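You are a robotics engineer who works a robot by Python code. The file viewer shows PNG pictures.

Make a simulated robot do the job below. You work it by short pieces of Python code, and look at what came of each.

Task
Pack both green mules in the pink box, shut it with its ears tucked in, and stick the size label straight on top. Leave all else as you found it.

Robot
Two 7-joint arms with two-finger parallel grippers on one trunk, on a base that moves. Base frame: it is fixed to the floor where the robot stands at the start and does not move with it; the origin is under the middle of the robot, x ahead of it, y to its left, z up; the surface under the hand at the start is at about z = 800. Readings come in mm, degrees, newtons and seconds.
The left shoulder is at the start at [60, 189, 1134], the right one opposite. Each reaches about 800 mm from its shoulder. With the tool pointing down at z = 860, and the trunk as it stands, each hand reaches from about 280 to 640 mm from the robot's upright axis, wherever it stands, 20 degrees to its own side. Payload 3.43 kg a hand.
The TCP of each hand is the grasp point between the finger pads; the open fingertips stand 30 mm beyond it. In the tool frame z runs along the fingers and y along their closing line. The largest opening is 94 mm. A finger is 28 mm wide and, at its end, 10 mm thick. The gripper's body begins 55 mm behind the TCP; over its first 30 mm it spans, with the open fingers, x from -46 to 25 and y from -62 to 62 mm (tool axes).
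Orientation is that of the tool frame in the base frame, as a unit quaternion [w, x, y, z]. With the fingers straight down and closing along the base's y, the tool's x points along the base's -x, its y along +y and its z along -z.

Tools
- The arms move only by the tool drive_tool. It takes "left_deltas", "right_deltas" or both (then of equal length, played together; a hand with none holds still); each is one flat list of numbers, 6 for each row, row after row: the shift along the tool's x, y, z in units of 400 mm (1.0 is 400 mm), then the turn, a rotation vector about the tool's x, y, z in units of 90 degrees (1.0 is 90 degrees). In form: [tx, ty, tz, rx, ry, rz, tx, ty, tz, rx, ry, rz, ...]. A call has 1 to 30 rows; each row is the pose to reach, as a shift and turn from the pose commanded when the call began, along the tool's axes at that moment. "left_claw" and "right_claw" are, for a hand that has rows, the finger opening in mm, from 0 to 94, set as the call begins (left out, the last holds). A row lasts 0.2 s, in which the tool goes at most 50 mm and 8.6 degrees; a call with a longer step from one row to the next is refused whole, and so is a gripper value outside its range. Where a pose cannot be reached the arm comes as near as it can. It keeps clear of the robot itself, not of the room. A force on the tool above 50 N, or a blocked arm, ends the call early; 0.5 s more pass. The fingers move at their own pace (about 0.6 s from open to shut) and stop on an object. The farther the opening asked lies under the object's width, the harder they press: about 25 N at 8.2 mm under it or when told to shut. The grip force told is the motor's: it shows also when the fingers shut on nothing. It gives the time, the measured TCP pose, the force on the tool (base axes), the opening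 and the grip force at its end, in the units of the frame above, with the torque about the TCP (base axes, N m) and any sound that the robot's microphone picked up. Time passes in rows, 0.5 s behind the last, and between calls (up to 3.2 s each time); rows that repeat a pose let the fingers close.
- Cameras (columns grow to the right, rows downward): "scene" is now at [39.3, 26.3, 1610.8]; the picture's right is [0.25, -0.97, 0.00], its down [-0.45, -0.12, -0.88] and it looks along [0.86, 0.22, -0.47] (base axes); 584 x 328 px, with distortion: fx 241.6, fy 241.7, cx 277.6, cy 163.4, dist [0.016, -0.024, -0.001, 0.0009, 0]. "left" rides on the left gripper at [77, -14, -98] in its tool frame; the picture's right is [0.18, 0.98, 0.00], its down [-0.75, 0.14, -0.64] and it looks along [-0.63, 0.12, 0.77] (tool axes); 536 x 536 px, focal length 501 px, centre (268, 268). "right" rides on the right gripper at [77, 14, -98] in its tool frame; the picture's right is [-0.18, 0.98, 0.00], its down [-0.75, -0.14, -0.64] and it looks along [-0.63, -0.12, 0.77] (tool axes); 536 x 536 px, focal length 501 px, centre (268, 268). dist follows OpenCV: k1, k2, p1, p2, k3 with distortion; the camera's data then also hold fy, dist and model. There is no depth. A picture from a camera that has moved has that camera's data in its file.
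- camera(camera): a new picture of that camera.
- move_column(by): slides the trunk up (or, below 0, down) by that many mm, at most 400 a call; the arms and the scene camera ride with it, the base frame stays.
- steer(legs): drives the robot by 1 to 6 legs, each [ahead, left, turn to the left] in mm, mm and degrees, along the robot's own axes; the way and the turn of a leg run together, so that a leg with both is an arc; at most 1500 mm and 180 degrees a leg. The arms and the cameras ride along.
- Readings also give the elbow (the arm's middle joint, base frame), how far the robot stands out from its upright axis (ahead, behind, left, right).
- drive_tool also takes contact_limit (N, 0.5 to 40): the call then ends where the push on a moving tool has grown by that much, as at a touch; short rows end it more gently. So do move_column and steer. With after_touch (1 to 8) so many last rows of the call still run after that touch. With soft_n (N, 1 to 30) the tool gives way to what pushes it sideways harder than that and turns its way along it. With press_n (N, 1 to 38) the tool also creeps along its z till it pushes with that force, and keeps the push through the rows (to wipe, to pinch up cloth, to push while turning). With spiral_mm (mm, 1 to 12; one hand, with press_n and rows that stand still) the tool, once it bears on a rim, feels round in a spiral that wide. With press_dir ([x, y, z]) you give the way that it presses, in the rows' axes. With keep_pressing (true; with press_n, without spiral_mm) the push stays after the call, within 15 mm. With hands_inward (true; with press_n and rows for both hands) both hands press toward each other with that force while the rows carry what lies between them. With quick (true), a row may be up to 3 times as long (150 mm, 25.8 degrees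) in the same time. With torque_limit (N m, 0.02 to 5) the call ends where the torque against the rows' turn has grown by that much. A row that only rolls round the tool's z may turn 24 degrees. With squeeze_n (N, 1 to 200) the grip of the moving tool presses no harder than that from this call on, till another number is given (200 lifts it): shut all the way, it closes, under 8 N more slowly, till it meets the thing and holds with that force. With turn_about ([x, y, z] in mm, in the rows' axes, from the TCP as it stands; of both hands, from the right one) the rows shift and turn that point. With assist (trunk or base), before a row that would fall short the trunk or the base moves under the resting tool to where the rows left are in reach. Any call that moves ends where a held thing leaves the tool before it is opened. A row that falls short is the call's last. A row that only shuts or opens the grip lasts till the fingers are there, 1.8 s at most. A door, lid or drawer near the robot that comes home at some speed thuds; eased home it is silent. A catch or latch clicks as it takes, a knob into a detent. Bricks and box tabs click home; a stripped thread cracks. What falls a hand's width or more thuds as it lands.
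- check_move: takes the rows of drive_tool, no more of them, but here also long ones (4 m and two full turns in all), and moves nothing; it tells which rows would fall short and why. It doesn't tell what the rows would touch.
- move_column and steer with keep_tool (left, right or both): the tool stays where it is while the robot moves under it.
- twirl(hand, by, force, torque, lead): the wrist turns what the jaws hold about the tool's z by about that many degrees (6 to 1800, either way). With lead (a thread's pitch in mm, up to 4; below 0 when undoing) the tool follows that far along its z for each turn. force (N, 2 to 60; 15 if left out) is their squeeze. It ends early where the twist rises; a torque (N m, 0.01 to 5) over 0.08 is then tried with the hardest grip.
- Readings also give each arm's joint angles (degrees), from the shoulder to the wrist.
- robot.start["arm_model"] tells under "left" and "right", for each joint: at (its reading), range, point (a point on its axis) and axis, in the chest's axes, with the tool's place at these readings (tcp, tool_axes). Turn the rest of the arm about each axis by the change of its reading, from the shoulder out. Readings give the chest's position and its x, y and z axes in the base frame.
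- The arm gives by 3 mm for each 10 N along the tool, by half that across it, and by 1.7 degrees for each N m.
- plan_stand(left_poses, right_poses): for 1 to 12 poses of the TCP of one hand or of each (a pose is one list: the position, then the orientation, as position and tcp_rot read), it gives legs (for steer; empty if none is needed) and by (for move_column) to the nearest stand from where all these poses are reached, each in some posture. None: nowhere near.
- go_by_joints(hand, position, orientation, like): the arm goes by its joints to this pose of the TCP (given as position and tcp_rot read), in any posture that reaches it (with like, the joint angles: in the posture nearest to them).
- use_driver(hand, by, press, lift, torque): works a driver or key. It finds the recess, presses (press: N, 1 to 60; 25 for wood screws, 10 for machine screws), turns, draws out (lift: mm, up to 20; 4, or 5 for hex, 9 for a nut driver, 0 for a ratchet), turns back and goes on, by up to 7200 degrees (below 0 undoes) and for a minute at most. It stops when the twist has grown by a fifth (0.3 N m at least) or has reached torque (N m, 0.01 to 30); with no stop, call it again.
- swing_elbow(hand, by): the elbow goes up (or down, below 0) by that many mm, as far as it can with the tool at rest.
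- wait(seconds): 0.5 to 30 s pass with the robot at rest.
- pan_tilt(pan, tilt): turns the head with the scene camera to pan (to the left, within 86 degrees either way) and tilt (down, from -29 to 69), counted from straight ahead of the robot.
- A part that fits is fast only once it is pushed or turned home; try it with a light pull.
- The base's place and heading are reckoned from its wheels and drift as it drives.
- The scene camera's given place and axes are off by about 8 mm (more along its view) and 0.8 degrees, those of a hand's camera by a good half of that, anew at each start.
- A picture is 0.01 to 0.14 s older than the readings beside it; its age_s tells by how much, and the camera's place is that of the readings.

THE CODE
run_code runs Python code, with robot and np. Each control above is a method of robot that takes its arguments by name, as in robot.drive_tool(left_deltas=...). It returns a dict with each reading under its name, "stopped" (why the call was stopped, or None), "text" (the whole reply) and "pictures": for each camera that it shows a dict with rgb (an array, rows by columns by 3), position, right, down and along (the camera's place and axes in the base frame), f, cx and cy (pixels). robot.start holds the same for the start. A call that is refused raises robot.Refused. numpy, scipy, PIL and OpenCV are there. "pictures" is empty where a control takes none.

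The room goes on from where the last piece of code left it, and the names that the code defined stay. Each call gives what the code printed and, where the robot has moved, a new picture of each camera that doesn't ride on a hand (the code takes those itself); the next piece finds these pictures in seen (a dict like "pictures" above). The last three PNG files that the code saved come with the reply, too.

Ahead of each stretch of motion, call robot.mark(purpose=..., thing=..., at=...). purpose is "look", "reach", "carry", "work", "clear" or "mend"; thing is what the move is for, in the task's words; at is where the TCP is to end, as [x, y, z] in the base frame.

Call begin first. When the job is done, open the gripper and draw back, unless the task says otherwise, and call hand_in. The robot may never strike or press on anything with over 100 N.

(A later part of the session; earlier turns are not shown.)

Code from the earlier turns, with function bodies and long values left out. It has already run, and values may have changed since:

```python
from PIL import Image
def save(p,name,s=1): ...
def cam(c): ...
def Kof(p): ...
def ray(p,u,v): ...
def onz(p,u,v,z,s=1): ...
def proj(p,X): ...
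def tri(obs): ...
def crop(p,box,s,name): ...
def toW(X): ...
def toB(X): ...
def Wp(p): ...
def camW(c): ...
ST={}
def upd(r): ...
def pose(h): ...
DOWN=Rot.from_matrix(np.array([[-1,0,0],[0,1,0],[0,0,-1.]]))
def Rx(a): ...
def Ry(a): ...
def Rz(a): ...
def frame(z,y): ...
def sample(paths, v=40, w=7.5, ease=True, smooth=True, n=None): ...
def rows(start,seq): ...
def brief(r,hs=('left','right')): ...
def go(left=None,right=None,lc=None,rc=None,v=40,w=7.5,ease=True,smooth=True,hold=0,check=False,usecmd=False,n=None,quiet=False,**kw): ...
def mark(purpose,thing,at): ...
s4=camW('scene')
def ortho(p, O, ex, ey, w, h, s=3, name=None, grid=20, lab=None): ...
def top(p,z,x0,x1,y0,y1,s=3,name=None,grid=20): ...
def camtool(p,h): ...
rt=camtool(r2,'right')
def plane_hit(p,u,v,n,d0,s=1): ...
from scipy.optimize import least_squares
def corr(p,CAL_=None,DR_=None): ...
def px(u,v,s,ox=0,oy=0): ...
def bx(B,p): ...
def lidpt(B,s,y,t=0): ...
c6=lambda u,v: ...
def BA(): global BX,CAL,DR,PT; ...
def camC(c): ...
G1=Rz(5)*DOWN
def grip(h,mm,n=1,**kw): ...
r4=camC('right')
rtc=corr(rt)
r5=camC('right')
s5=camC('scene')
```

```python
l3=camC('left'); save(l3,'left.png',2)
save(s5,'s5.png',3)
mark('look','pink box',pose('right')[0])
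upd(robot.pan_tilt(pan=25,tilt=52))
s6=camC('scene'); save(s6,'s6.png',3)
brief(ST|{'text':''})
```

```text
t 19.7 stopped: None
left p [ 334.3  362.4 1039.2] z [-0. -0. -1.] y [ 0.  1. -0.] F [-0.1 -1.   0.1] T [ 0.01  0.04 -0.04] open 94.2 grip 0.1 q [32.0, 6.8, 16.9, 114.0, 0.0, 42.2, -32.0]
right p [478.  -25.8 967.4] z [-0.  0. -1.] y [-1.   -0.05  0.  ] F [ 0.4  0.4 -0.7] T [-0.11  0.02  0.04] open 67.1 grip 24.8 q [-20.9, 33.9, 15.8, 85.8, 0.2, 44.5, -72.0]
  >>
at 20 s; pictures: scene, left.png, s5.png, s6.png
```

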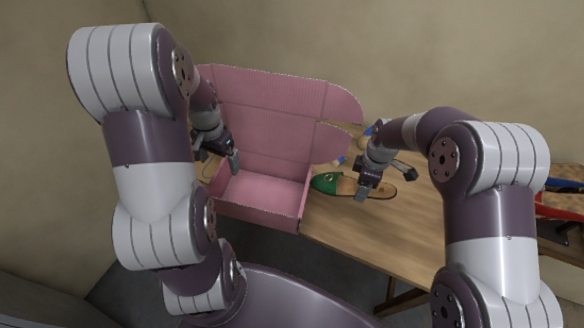

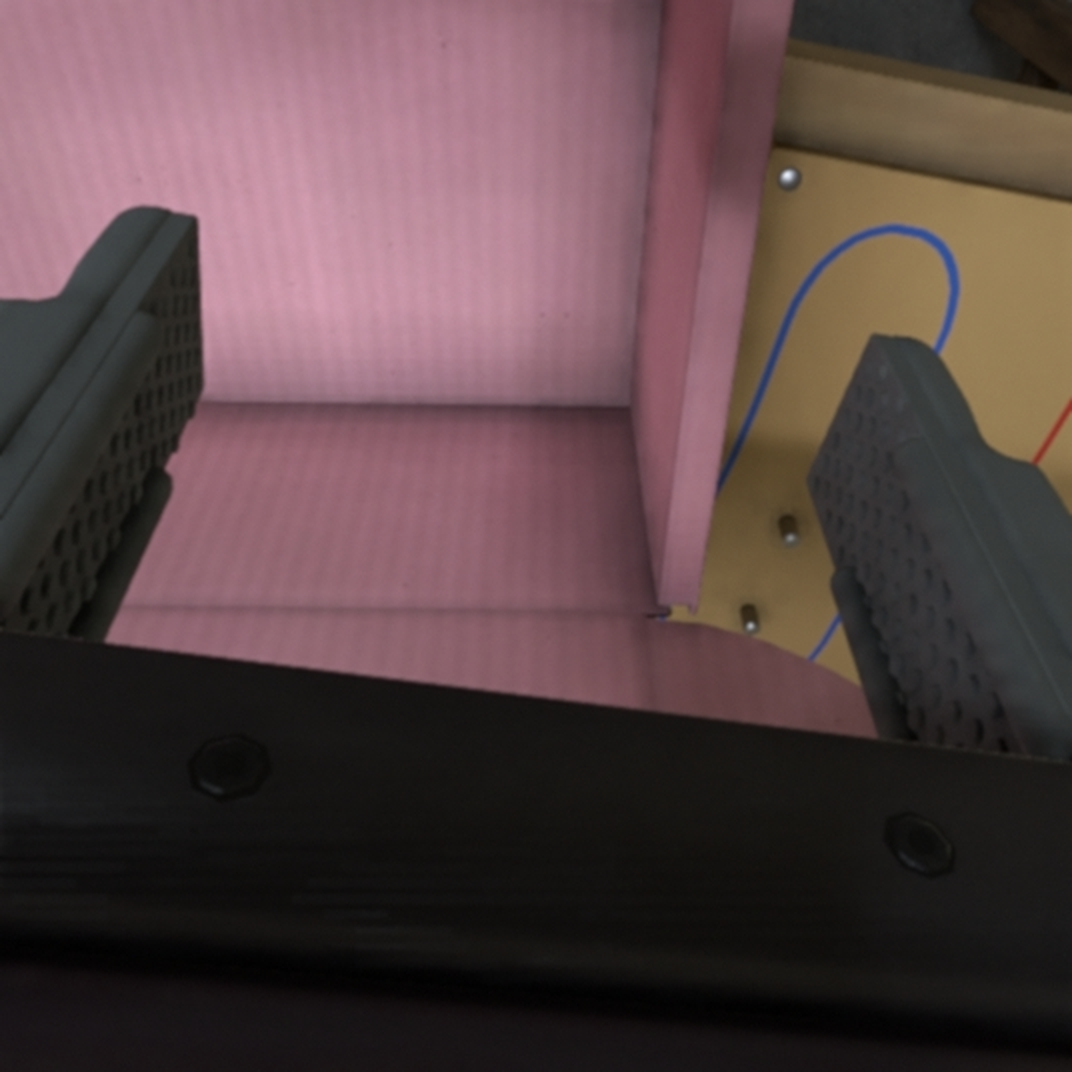

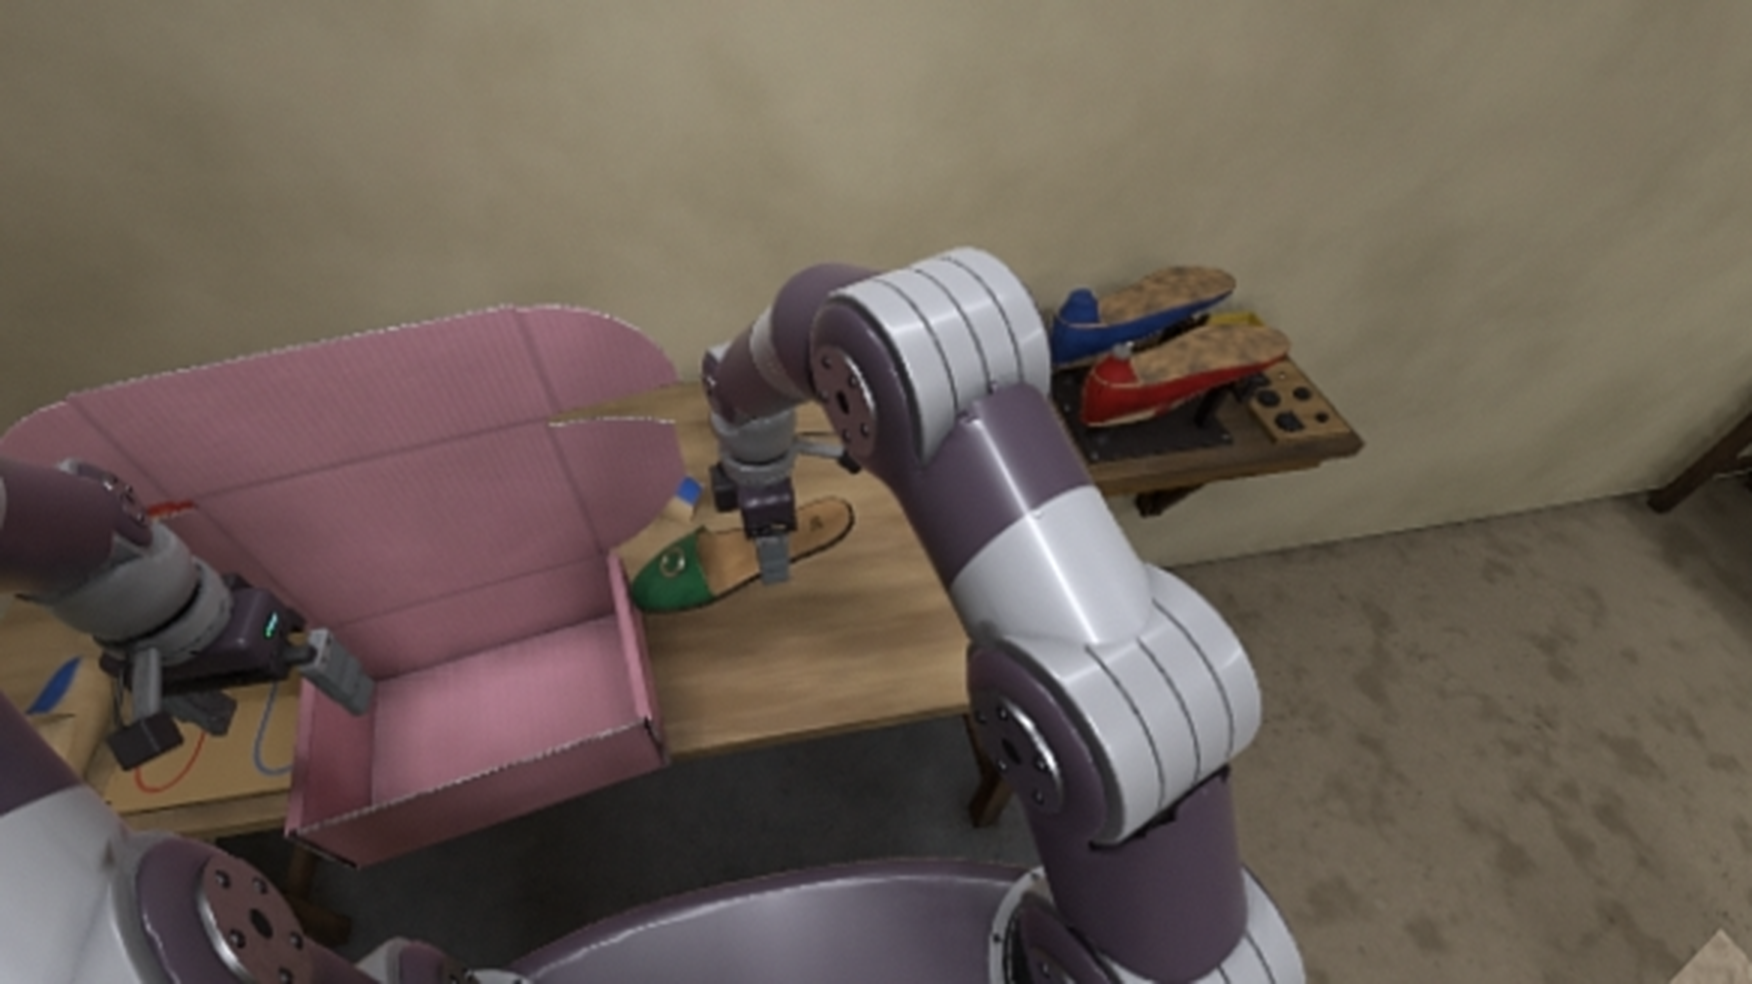

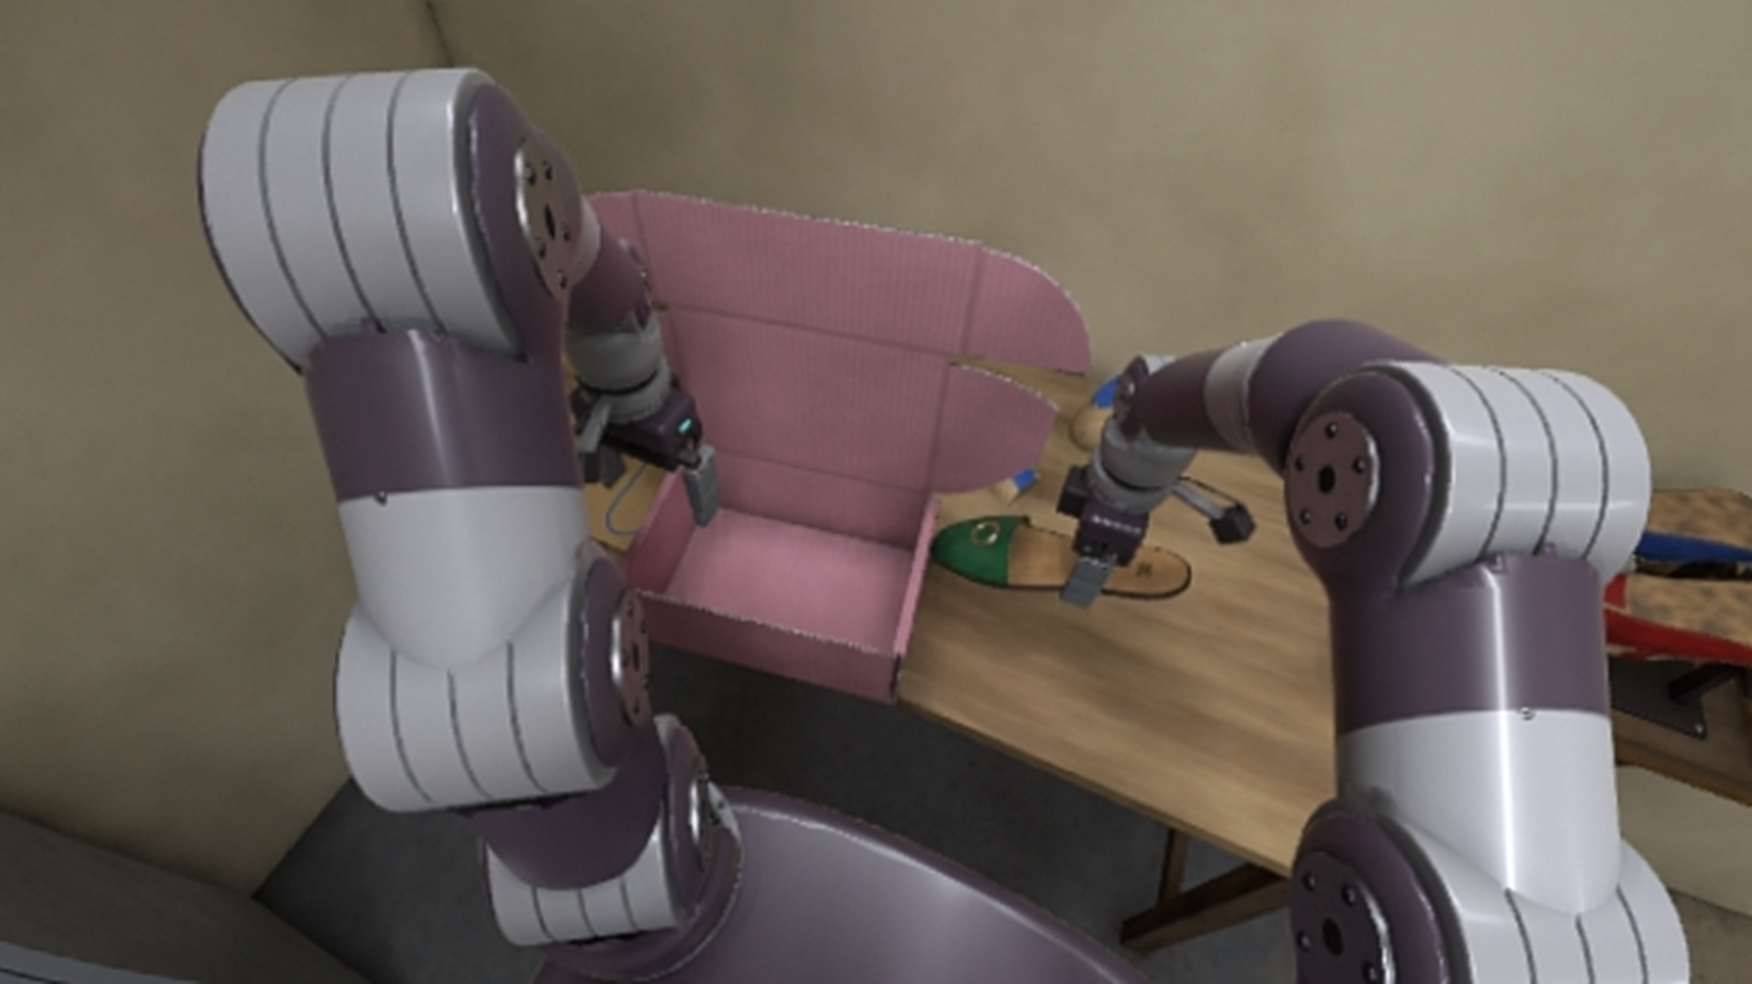

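```python
def fitbox(obs,free=('x','y','yaw'),B=None):
    B=dict(B or BX)
    def res(x):
        b=B|dict(zip(free,x)); return np.concatenate([(proj(p,fn(b))[0]-uv) for fn,p,uv in obs])
    s=least_squares(res,[B[k] for k in free]); B|=dict(zip(free,s.x)); print({k:round(float(B[k]),1) for k in free},'res',s.fun.round(1)); return B
obs=[(lambda B:bx(B,[B['D']-2,B['W']-B['tw'],3]),l3,px(631,407,2)),(lambda B:bx(B,[B['D']-2,B['W'],B['H']]),l3,px(699,607,2)),(lambda B:bx(B,[B['D']-2,B['W']-B['tw'],B['H']]),l3,px(662,603,2)),
(lambda B:bx(B,[0,B['W'],B['H']]),s5,px(284,834,3)),(lambda B:bx(B,[0,B['W'],0]),s5,px(356,868,3)),(lambda B:bx(B,[0,-B['W'],0]),s5,px(669,765,3)),(lambda B:bx(B,[0,-B['W'],B['H']]),s5,px(651,718,3)),
(lambda B:bx(B,[0,-B['W'],0]),s6,px(895,703,3)),(lambda B:bx(B,[0,-B['W'],B['H']]),s6,px(906,655,3)),
(lambda B:lidpt(B,B['LL'],-B['FW'],B['FH']),s6,px(979,241,3)),(lambda B:lidpt(B,B['LL'],B['FW'],B['FH']),s6,px(635,191,3)),(lambda B:lidpt(B,B['LL'],-B['FW'],B['FH']),s5,px(516,307,3))]
B1=fitbox(obs,('x','y','yaw','lid'),BX|dict(x=280,y=280,yaw=10))
for n,p in [('FL',[0,151,0]),('FR',[0,-151,0]),('BL',[197,151,0]),('BR',[197,-151,0]),('wingR',[197,-255,200]),('wingL',[197,255,200])]: print(n,bx(B1,p))
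r6=camC('right')
print(np.abs(r6['rgb'].astype(int)-r5['rgb']).mean())
Image.fromarray(np.hstack([r5['rgb'],r6['rgb']])).save('c2.png')
print('toe',tri([(s5,632,590,3),(s6,931,547,3)]),'heel',tri([(s5,854,510,3),(s6,1191,577,3)]))
print('38 in tool',plane_hit(rtc,443,115,(0,1,0),-1,2))
print('last orig',[onz(corr(s4),u,v,z,3) for u,v,z in [(462,545,820),(572,590,820),(500,600,805),(545,614,801)]])
top(corr(s4),825,450,750,130,450,3,'o1.png',20)
```

```text
{'x': 295.7, 'y': 253.5, 'yaw': 10.0, 'lid': 91.6} res [ 0.9  0.7  0.1 -1.1 -1.7  0.7  0.9  0.7 -0.   0.5  0.3 -0.9 -0.9  0.  -0.3 -0.1 -1.4  0.5  0.5  0.5 -1.3 -0.4 -1.9 -0.7]
FL [269.53 402.24 800.6 ]
FR [321.8 104.8 800.6]
BL [463.56 436.34 800.6 ]
BR [515.83 138.9  800.6 ]
wingR [ 533.83   36.47 1000.6 ]
wingL [ 445.56  538.77 1000.6 ]
5.527558104997401
toe (array([482.3, 127.6, 877.2]), [5.6, 5.6]) heel (array([ 501.4, -121.3,  949.3]), [0.3, 0.3])
38 in tool [43.22 -1.   22.23]
last orig [array([630.24, 348.7 , 820.  ]), array([539.53, 209.84, 820.  ]), array([550.28, 298.92, 805.  ]), array([523.89, 245.52, 801.  ])]
at 20 s; pictures: c2.png, o1.png
```

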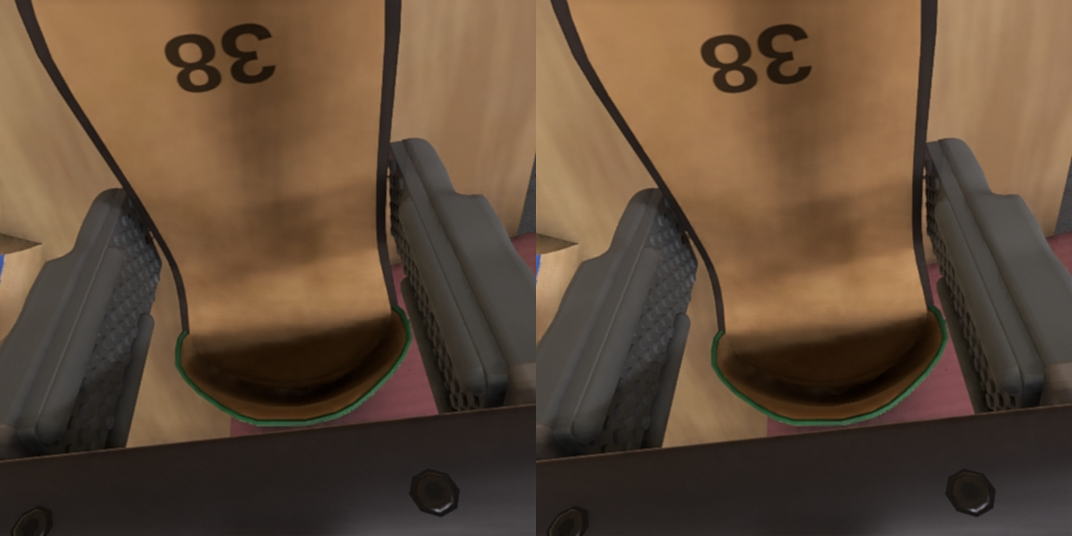

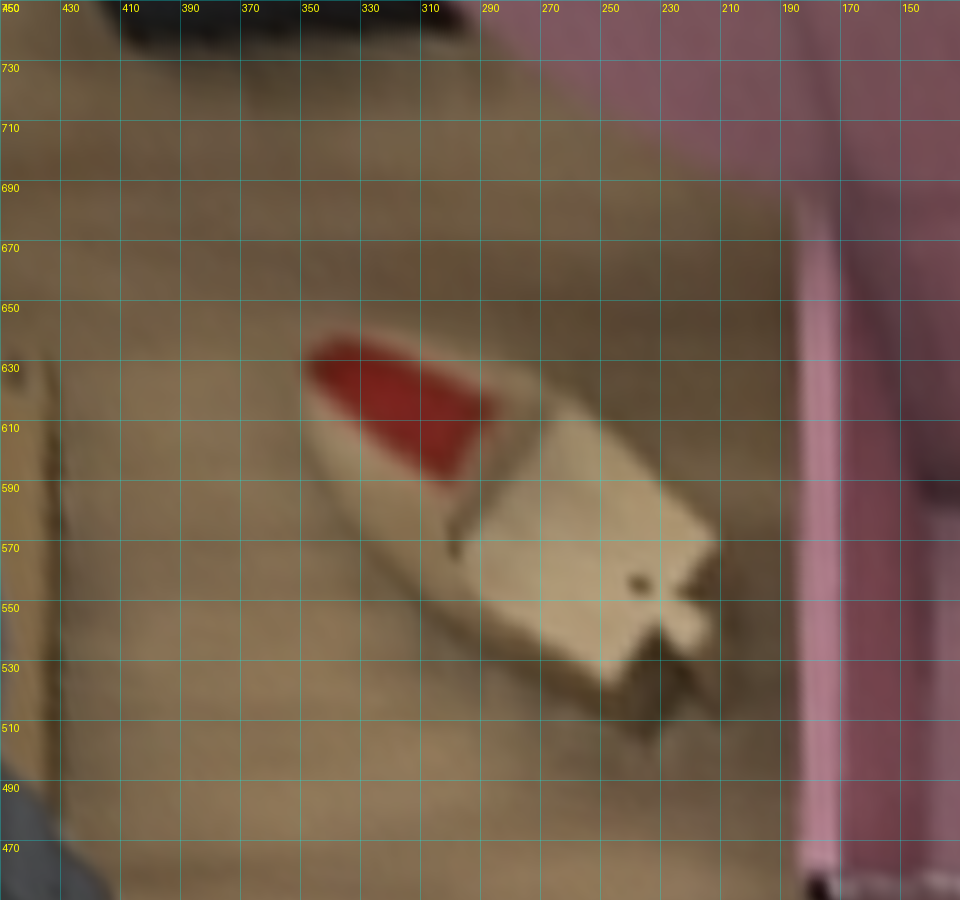

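```python
gp=bx(B1,[95,145,0]); print(gp)
GL=Rz(10)*DOWN
mark('mend','pink box',(gp[0],gp[1],917))
L=[((gp[0]-5,gp[1]-4,985),GL),((gp[0],gp[1],955),GL)]
Rr=[((466,-170,975),Rz(92.5)*DOWN),((450,-325,985),Rz(85)*DOWN)]
go(left=L,right=Rr,check=True)
go(left=L,right=Rr,lc=50,v=32)
l4=camC('left'); r7=camC('right')
Image.fromarray(np.hstack([l4['rgb'],r7['rgb']])).resize((1608,804)).save('c2.png')
top(l4,915,300,500,330,490,4,'o1.png',10)
```

```text
[364.13 412.77 800.6 ]
10 rows; every row is in reach
t 23.0 stopped: None
left p [361.6 412.4 957.6] z [ 0.  0. -1.] y [-0.17  0.98  0.  ] F [-0.1  0.   0.4] T [-0.    0.03  0.03] open 49.6 grip 0.1 q [36.3, 23.0, 20.8, 103.1, -0.3, 32.9, -25.9]
right p [ 449.9 -322.9  985.7] z [ 0.01 -0.   -1.  ] y [-1.    0.09 -0.01] F [-0.2 -0.2 -2.4] T [-0.12  0.01 -0.02] open 67.1 grip 25.4 q [19.4, 25.5, 18.5, 93.5, -0.1, 42.1, -104.5]
  >> left joints allow a turn about the tool's z of: [140.0, -190.0]
  >> right joints allow a turn about the tool's z of: [270.0, -60.0]
at 23 s; pictures: scene, c2.png, o1.png
```

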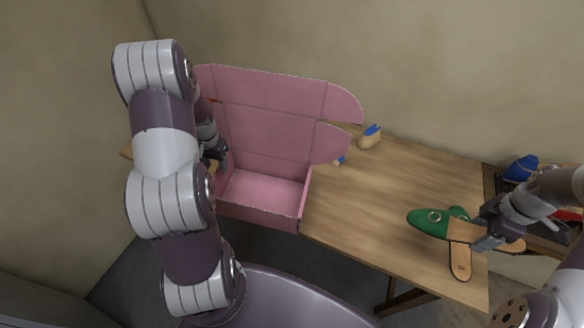

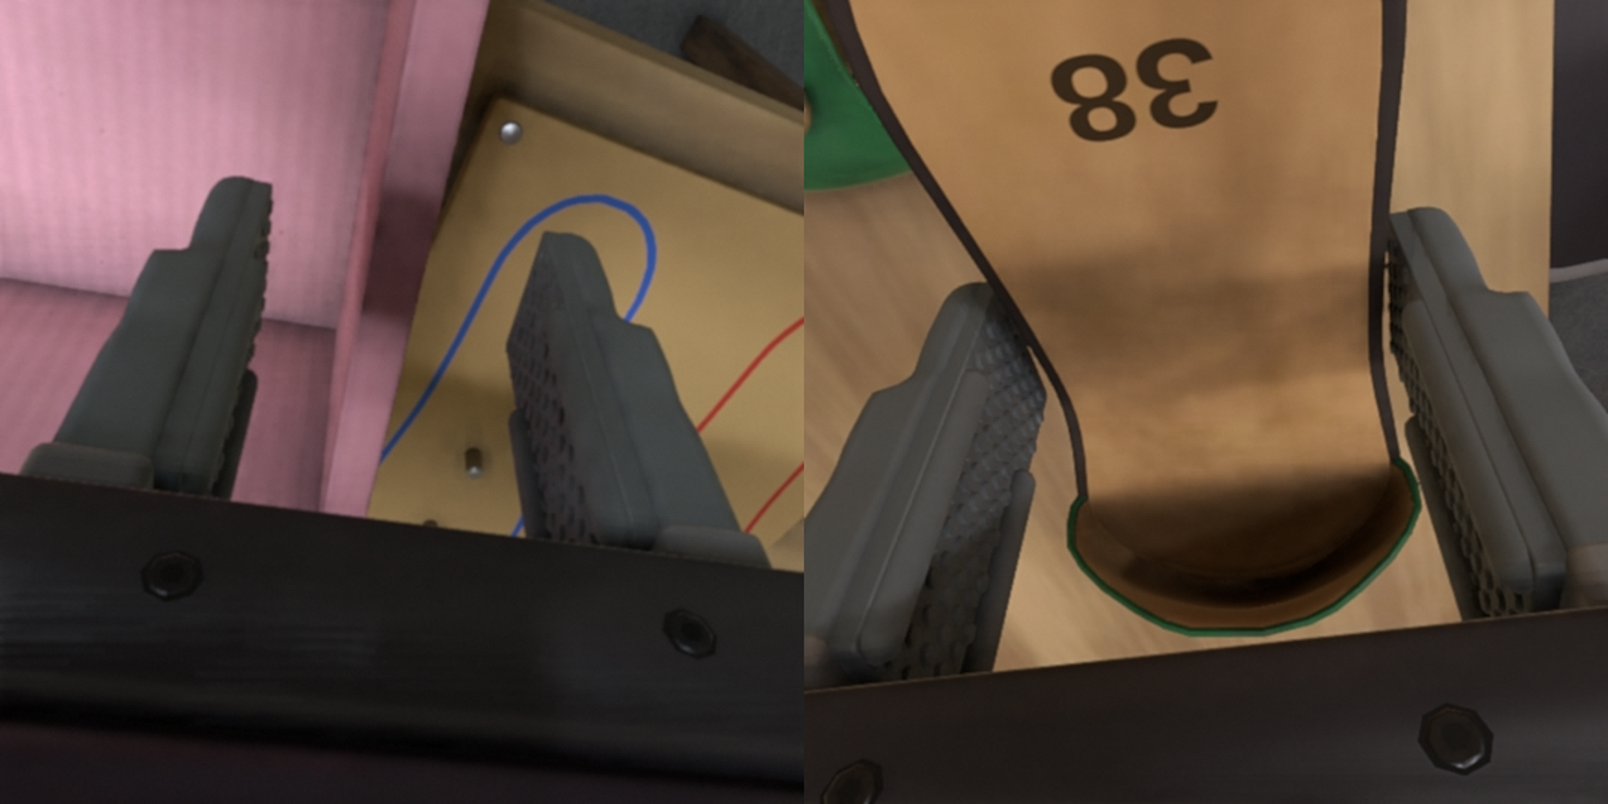

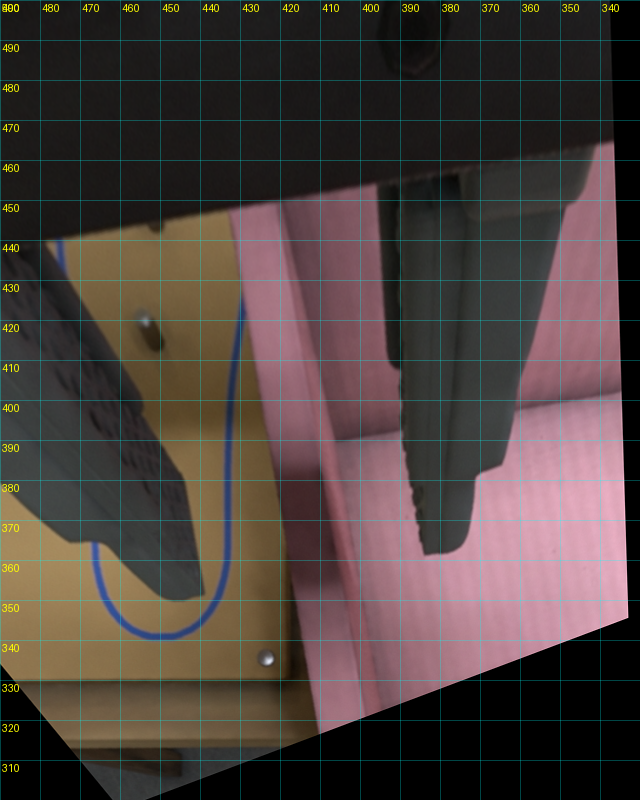

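```python
go(left=[((364,412.6,917),GL)],lc=30,quiet=True)
r=grip('left',4)
l5=camC('left'); save(l5,'left.png',2)
if 8<ST['left_opening']<16:
    mark('mend','pink box',(498.7,149.7,917))
    z=pose('left')[0][2]+0.5
    go(left=[((378,340,z),Rz(5)*DOWN),((398,230,z),DOWN),((420,158,z),DOWN),((498.7,149.7,z),DOWN)],v=22,usecmd=True)
    upd(robot.pan_tilt(pan=0,tilt=50))
    s7=camC('scene'); save(s7,'s7.png',3); l6=camC('left'); save(l6,'left.png',2)
```

```text
t 24.6 stopped: None
left p [364.2 411.9 918.2] z [-0. -0. -1.] y [-0.17  0.98 -0.  ] F [ 0.6 -0.6 -0.5] T [-0.09 -0.02 -0.02] open 16.9 grip 25.3 q [36.1, 27.8, 23.3, 101.2, -0.1, 27.6, -25.9]
  >> left joints allow a turn about the tool's z of: [140.0, -190.0]
at 25 s; pictures: scene, left.png
```

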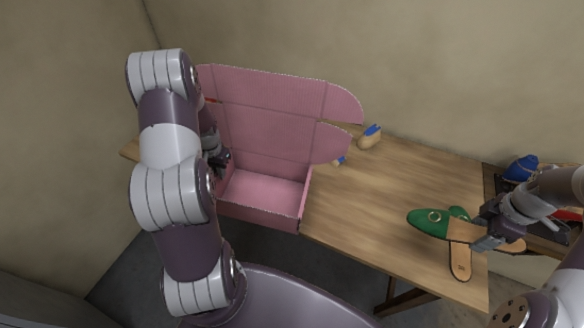

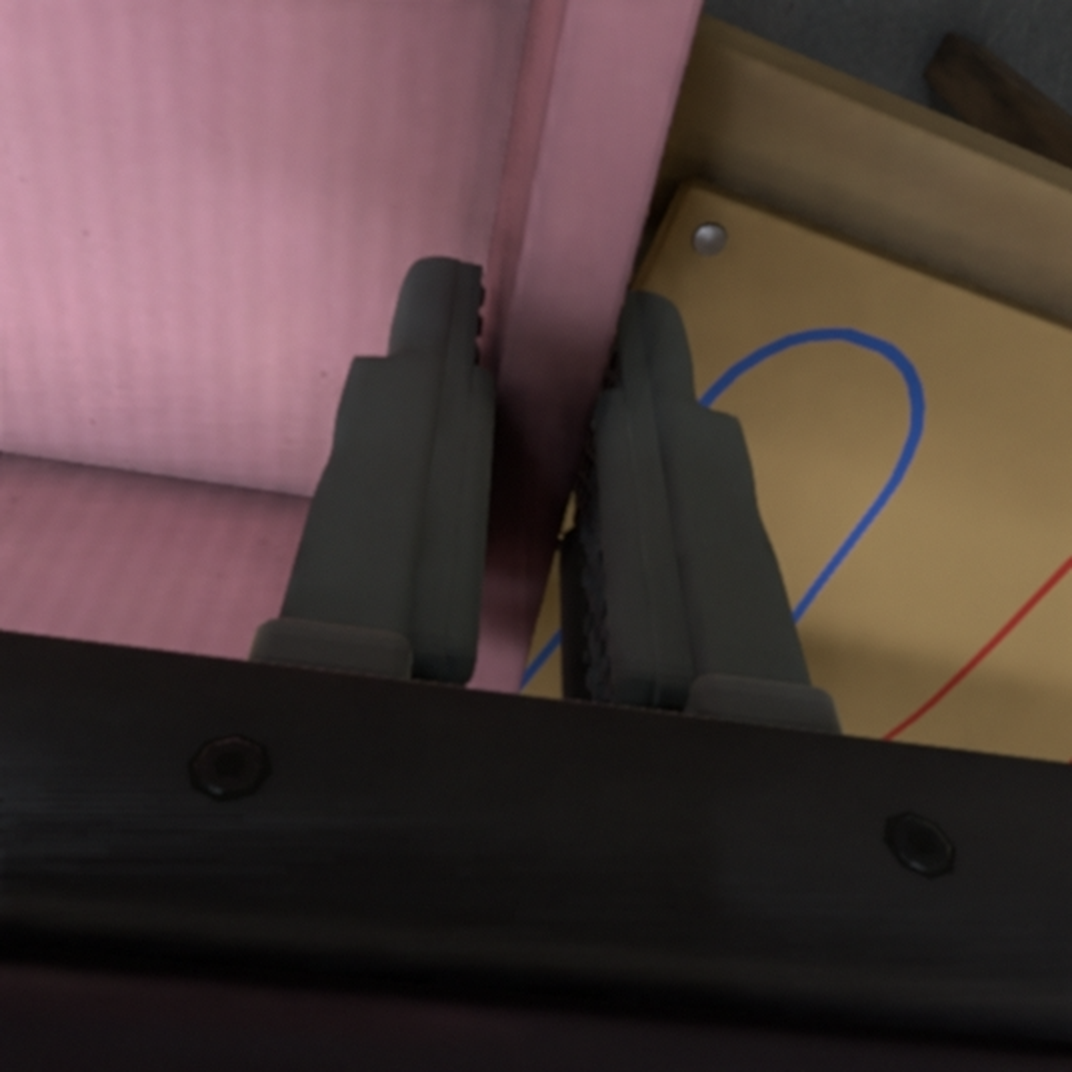

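```python
mark('mend','pink box',(498.7,149.7,918))
z=918.5
T=[((376,340,z),Rz(5)*DOWN),((394,230,z),DOWN),((412,160,z),DOWN),((498.7,149.7,z),DOWN)]
go(left=T,v=22,check=True)
go(left=T,v=22)
upd(robot.pan_tilt(pan=0,tilt=50))
s7=camC('scene'); save(s7,'s7.png',3); l6=camC('left'); save(l6,'left.png',2)
```

```text
18 rows; every row is in reach
t 28.6 stopped: None
left p [498.1 150.7 917.7] z [ 0.    0.01 -1.  ] y [0.   1.   0.01] F [ 0.5 -0.5  1.9] T [-0.04  0.1  -0.11] open 16.4 grip 25.2 q [-5.3, 37.6, 18.8, 86.6, -0.4, 36.9, 5.6]
  >> left joints allow a turn about the tool's z of: [170.0, -160.0]
at 30 s; pictures: scene, s7.png, left.png
```

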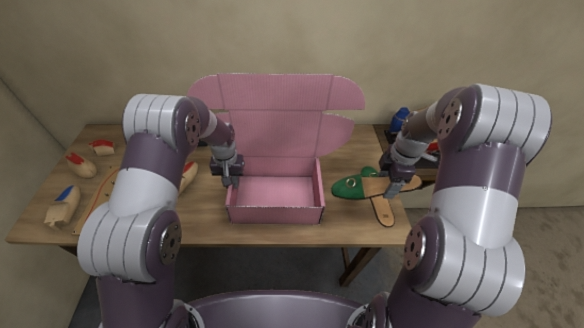

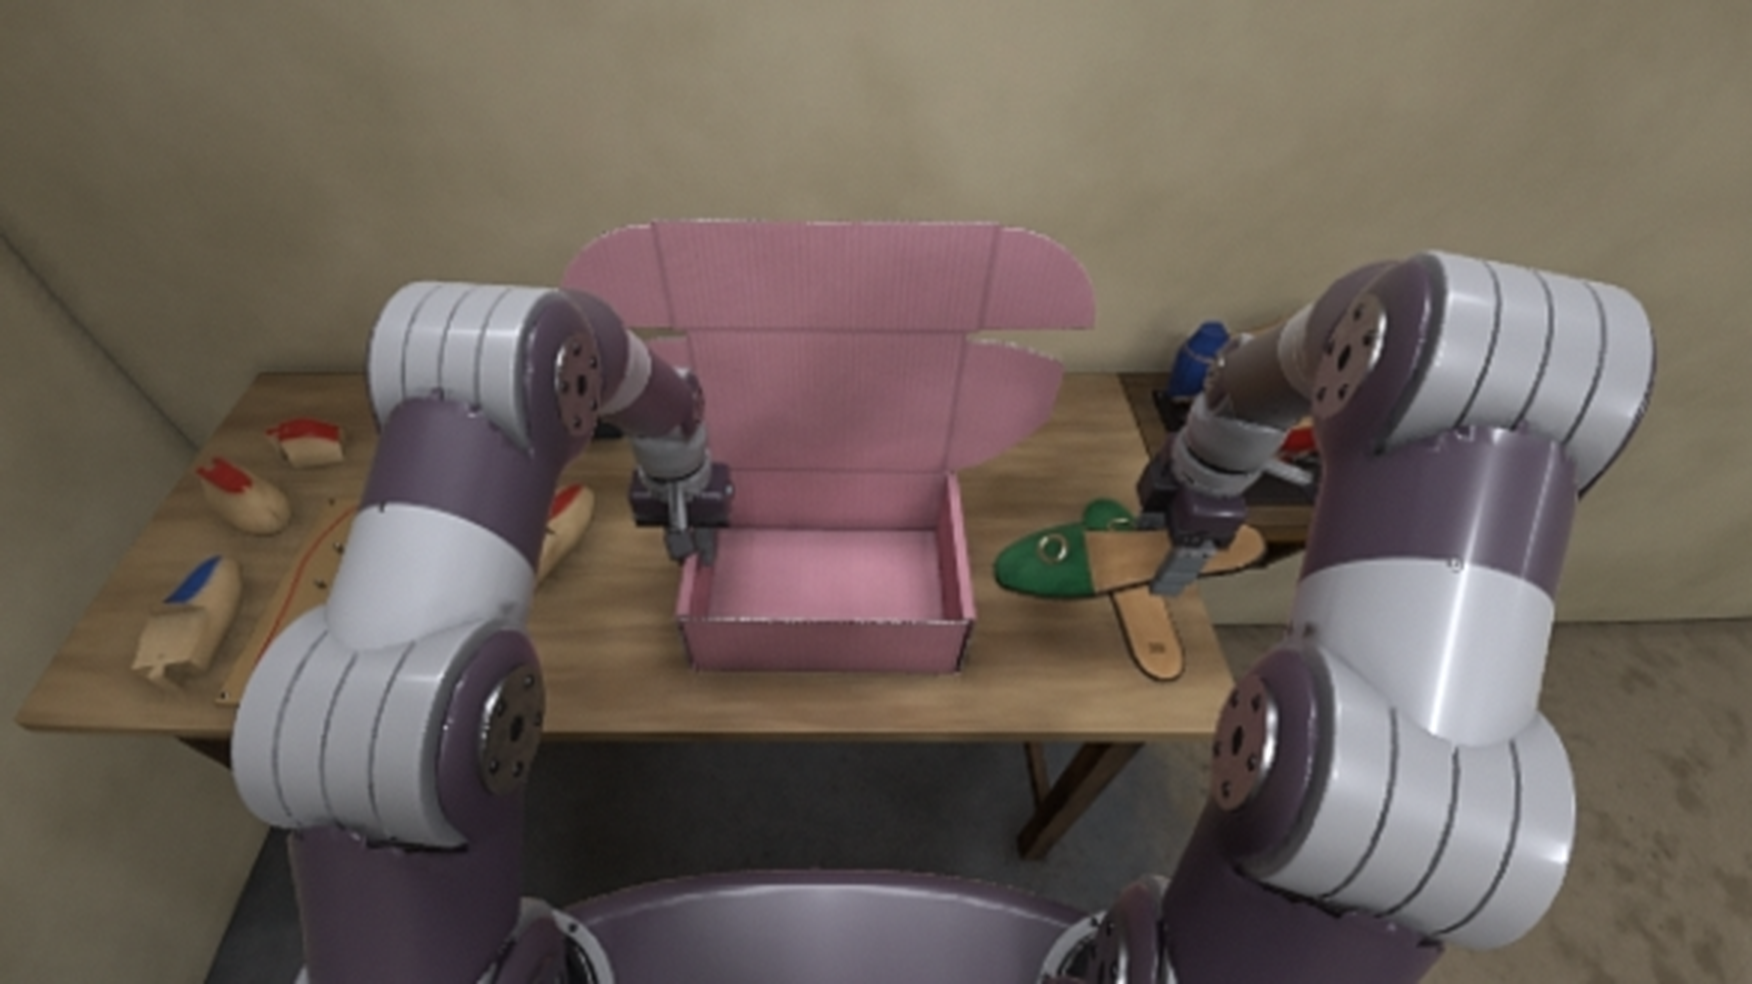

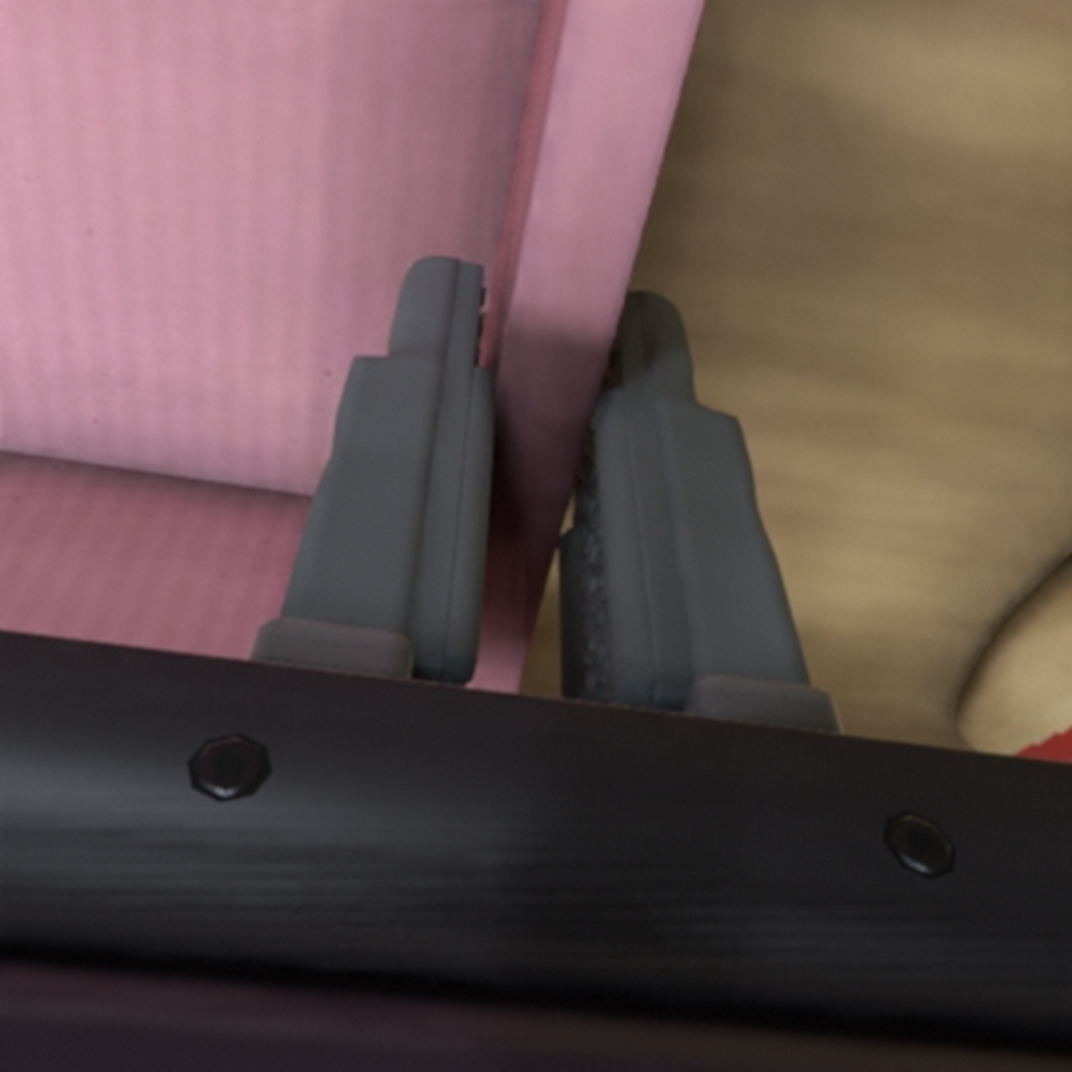

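```python
mark('mend','red-toed wooden last',(470,310,990))
L=[((498,150.5,922),DOWN),((495,152,975),DOWN),((480,230,1000),DOWN),((470,310,990),DOWN)]
Rr=[((450,-323,1000),Rz(85)*DOWN),((455,-300,1030),Rz(87)*DOWN),((470,-160,1035),Rz(91)*DOWN),((475,-27,1020),Rz(92.5)*DOWN)]
go(left=L,right=Rr,check=True)
```

```text
11 rows; every row is in reach
at 30 s; pictures: scene
```

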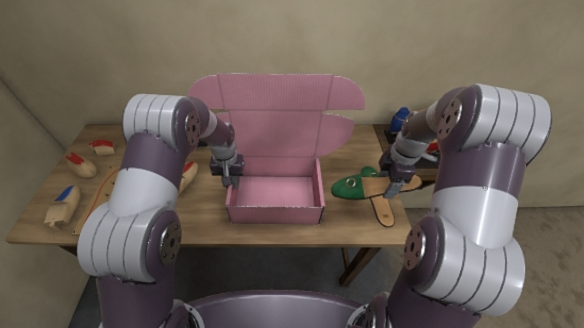

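```python
grip('left',50)
go(left=L[1:],right=Rr[1:],v=30,lc=94)
s8=camC('scene'); crop(s8,(150,60,410,245),6,'c1.png'); l7=camC('left'); save(l7,'left.png',2); r8=camC('right'); save(r8,'right.png',2)
```

```text
t 31.4 stopped: None
left p [498.4 152.  916.3] z [ 0.    0.01 -1.  ] y [0.01 1.   0.01] F [0.2 0.7 1.2] T [-0.05  0.05  0.01] open 49.5 grip 0.1 q [-5.2, 37.6, 18.9, 86.7, -0.5, 36.6, 5.5]
  >> left joints allow a turn about the tool's z of: [170.0, -160.0]
t 35.0 stopped: None
left p [471.4 308.6 989. ] z [-0. -0. -1.] y [-0.01  1.   -0.  ] F [ 0.7 -1.4  0.1] T [-0.01  0.    0.01] open 93.6 grip 0.0 q [16.0, 27.9, 16.7, 90.6, 0.2, 44.8, -15.8]
right p [ 473.4  -26.3 1020.9] z [ 0. -0. -1.] y [-1.   -0.04 -0.  ] F [-0.3 -0.4 -1.6] T [-0.09 -0.03  0.02] open 67.1 grip 24.9 q [-21.4, 28.2, 14.7, 85.5, -0.4, 51.4, -71.0]
  >> left joints allow a turn about the tool's z of: [150.0, -180.0]
  >> right joints allow a turn about the tool's z of: [240.0, -100.0]
at 35 s; pictures: scene, c1.png, left.png, right.png
```

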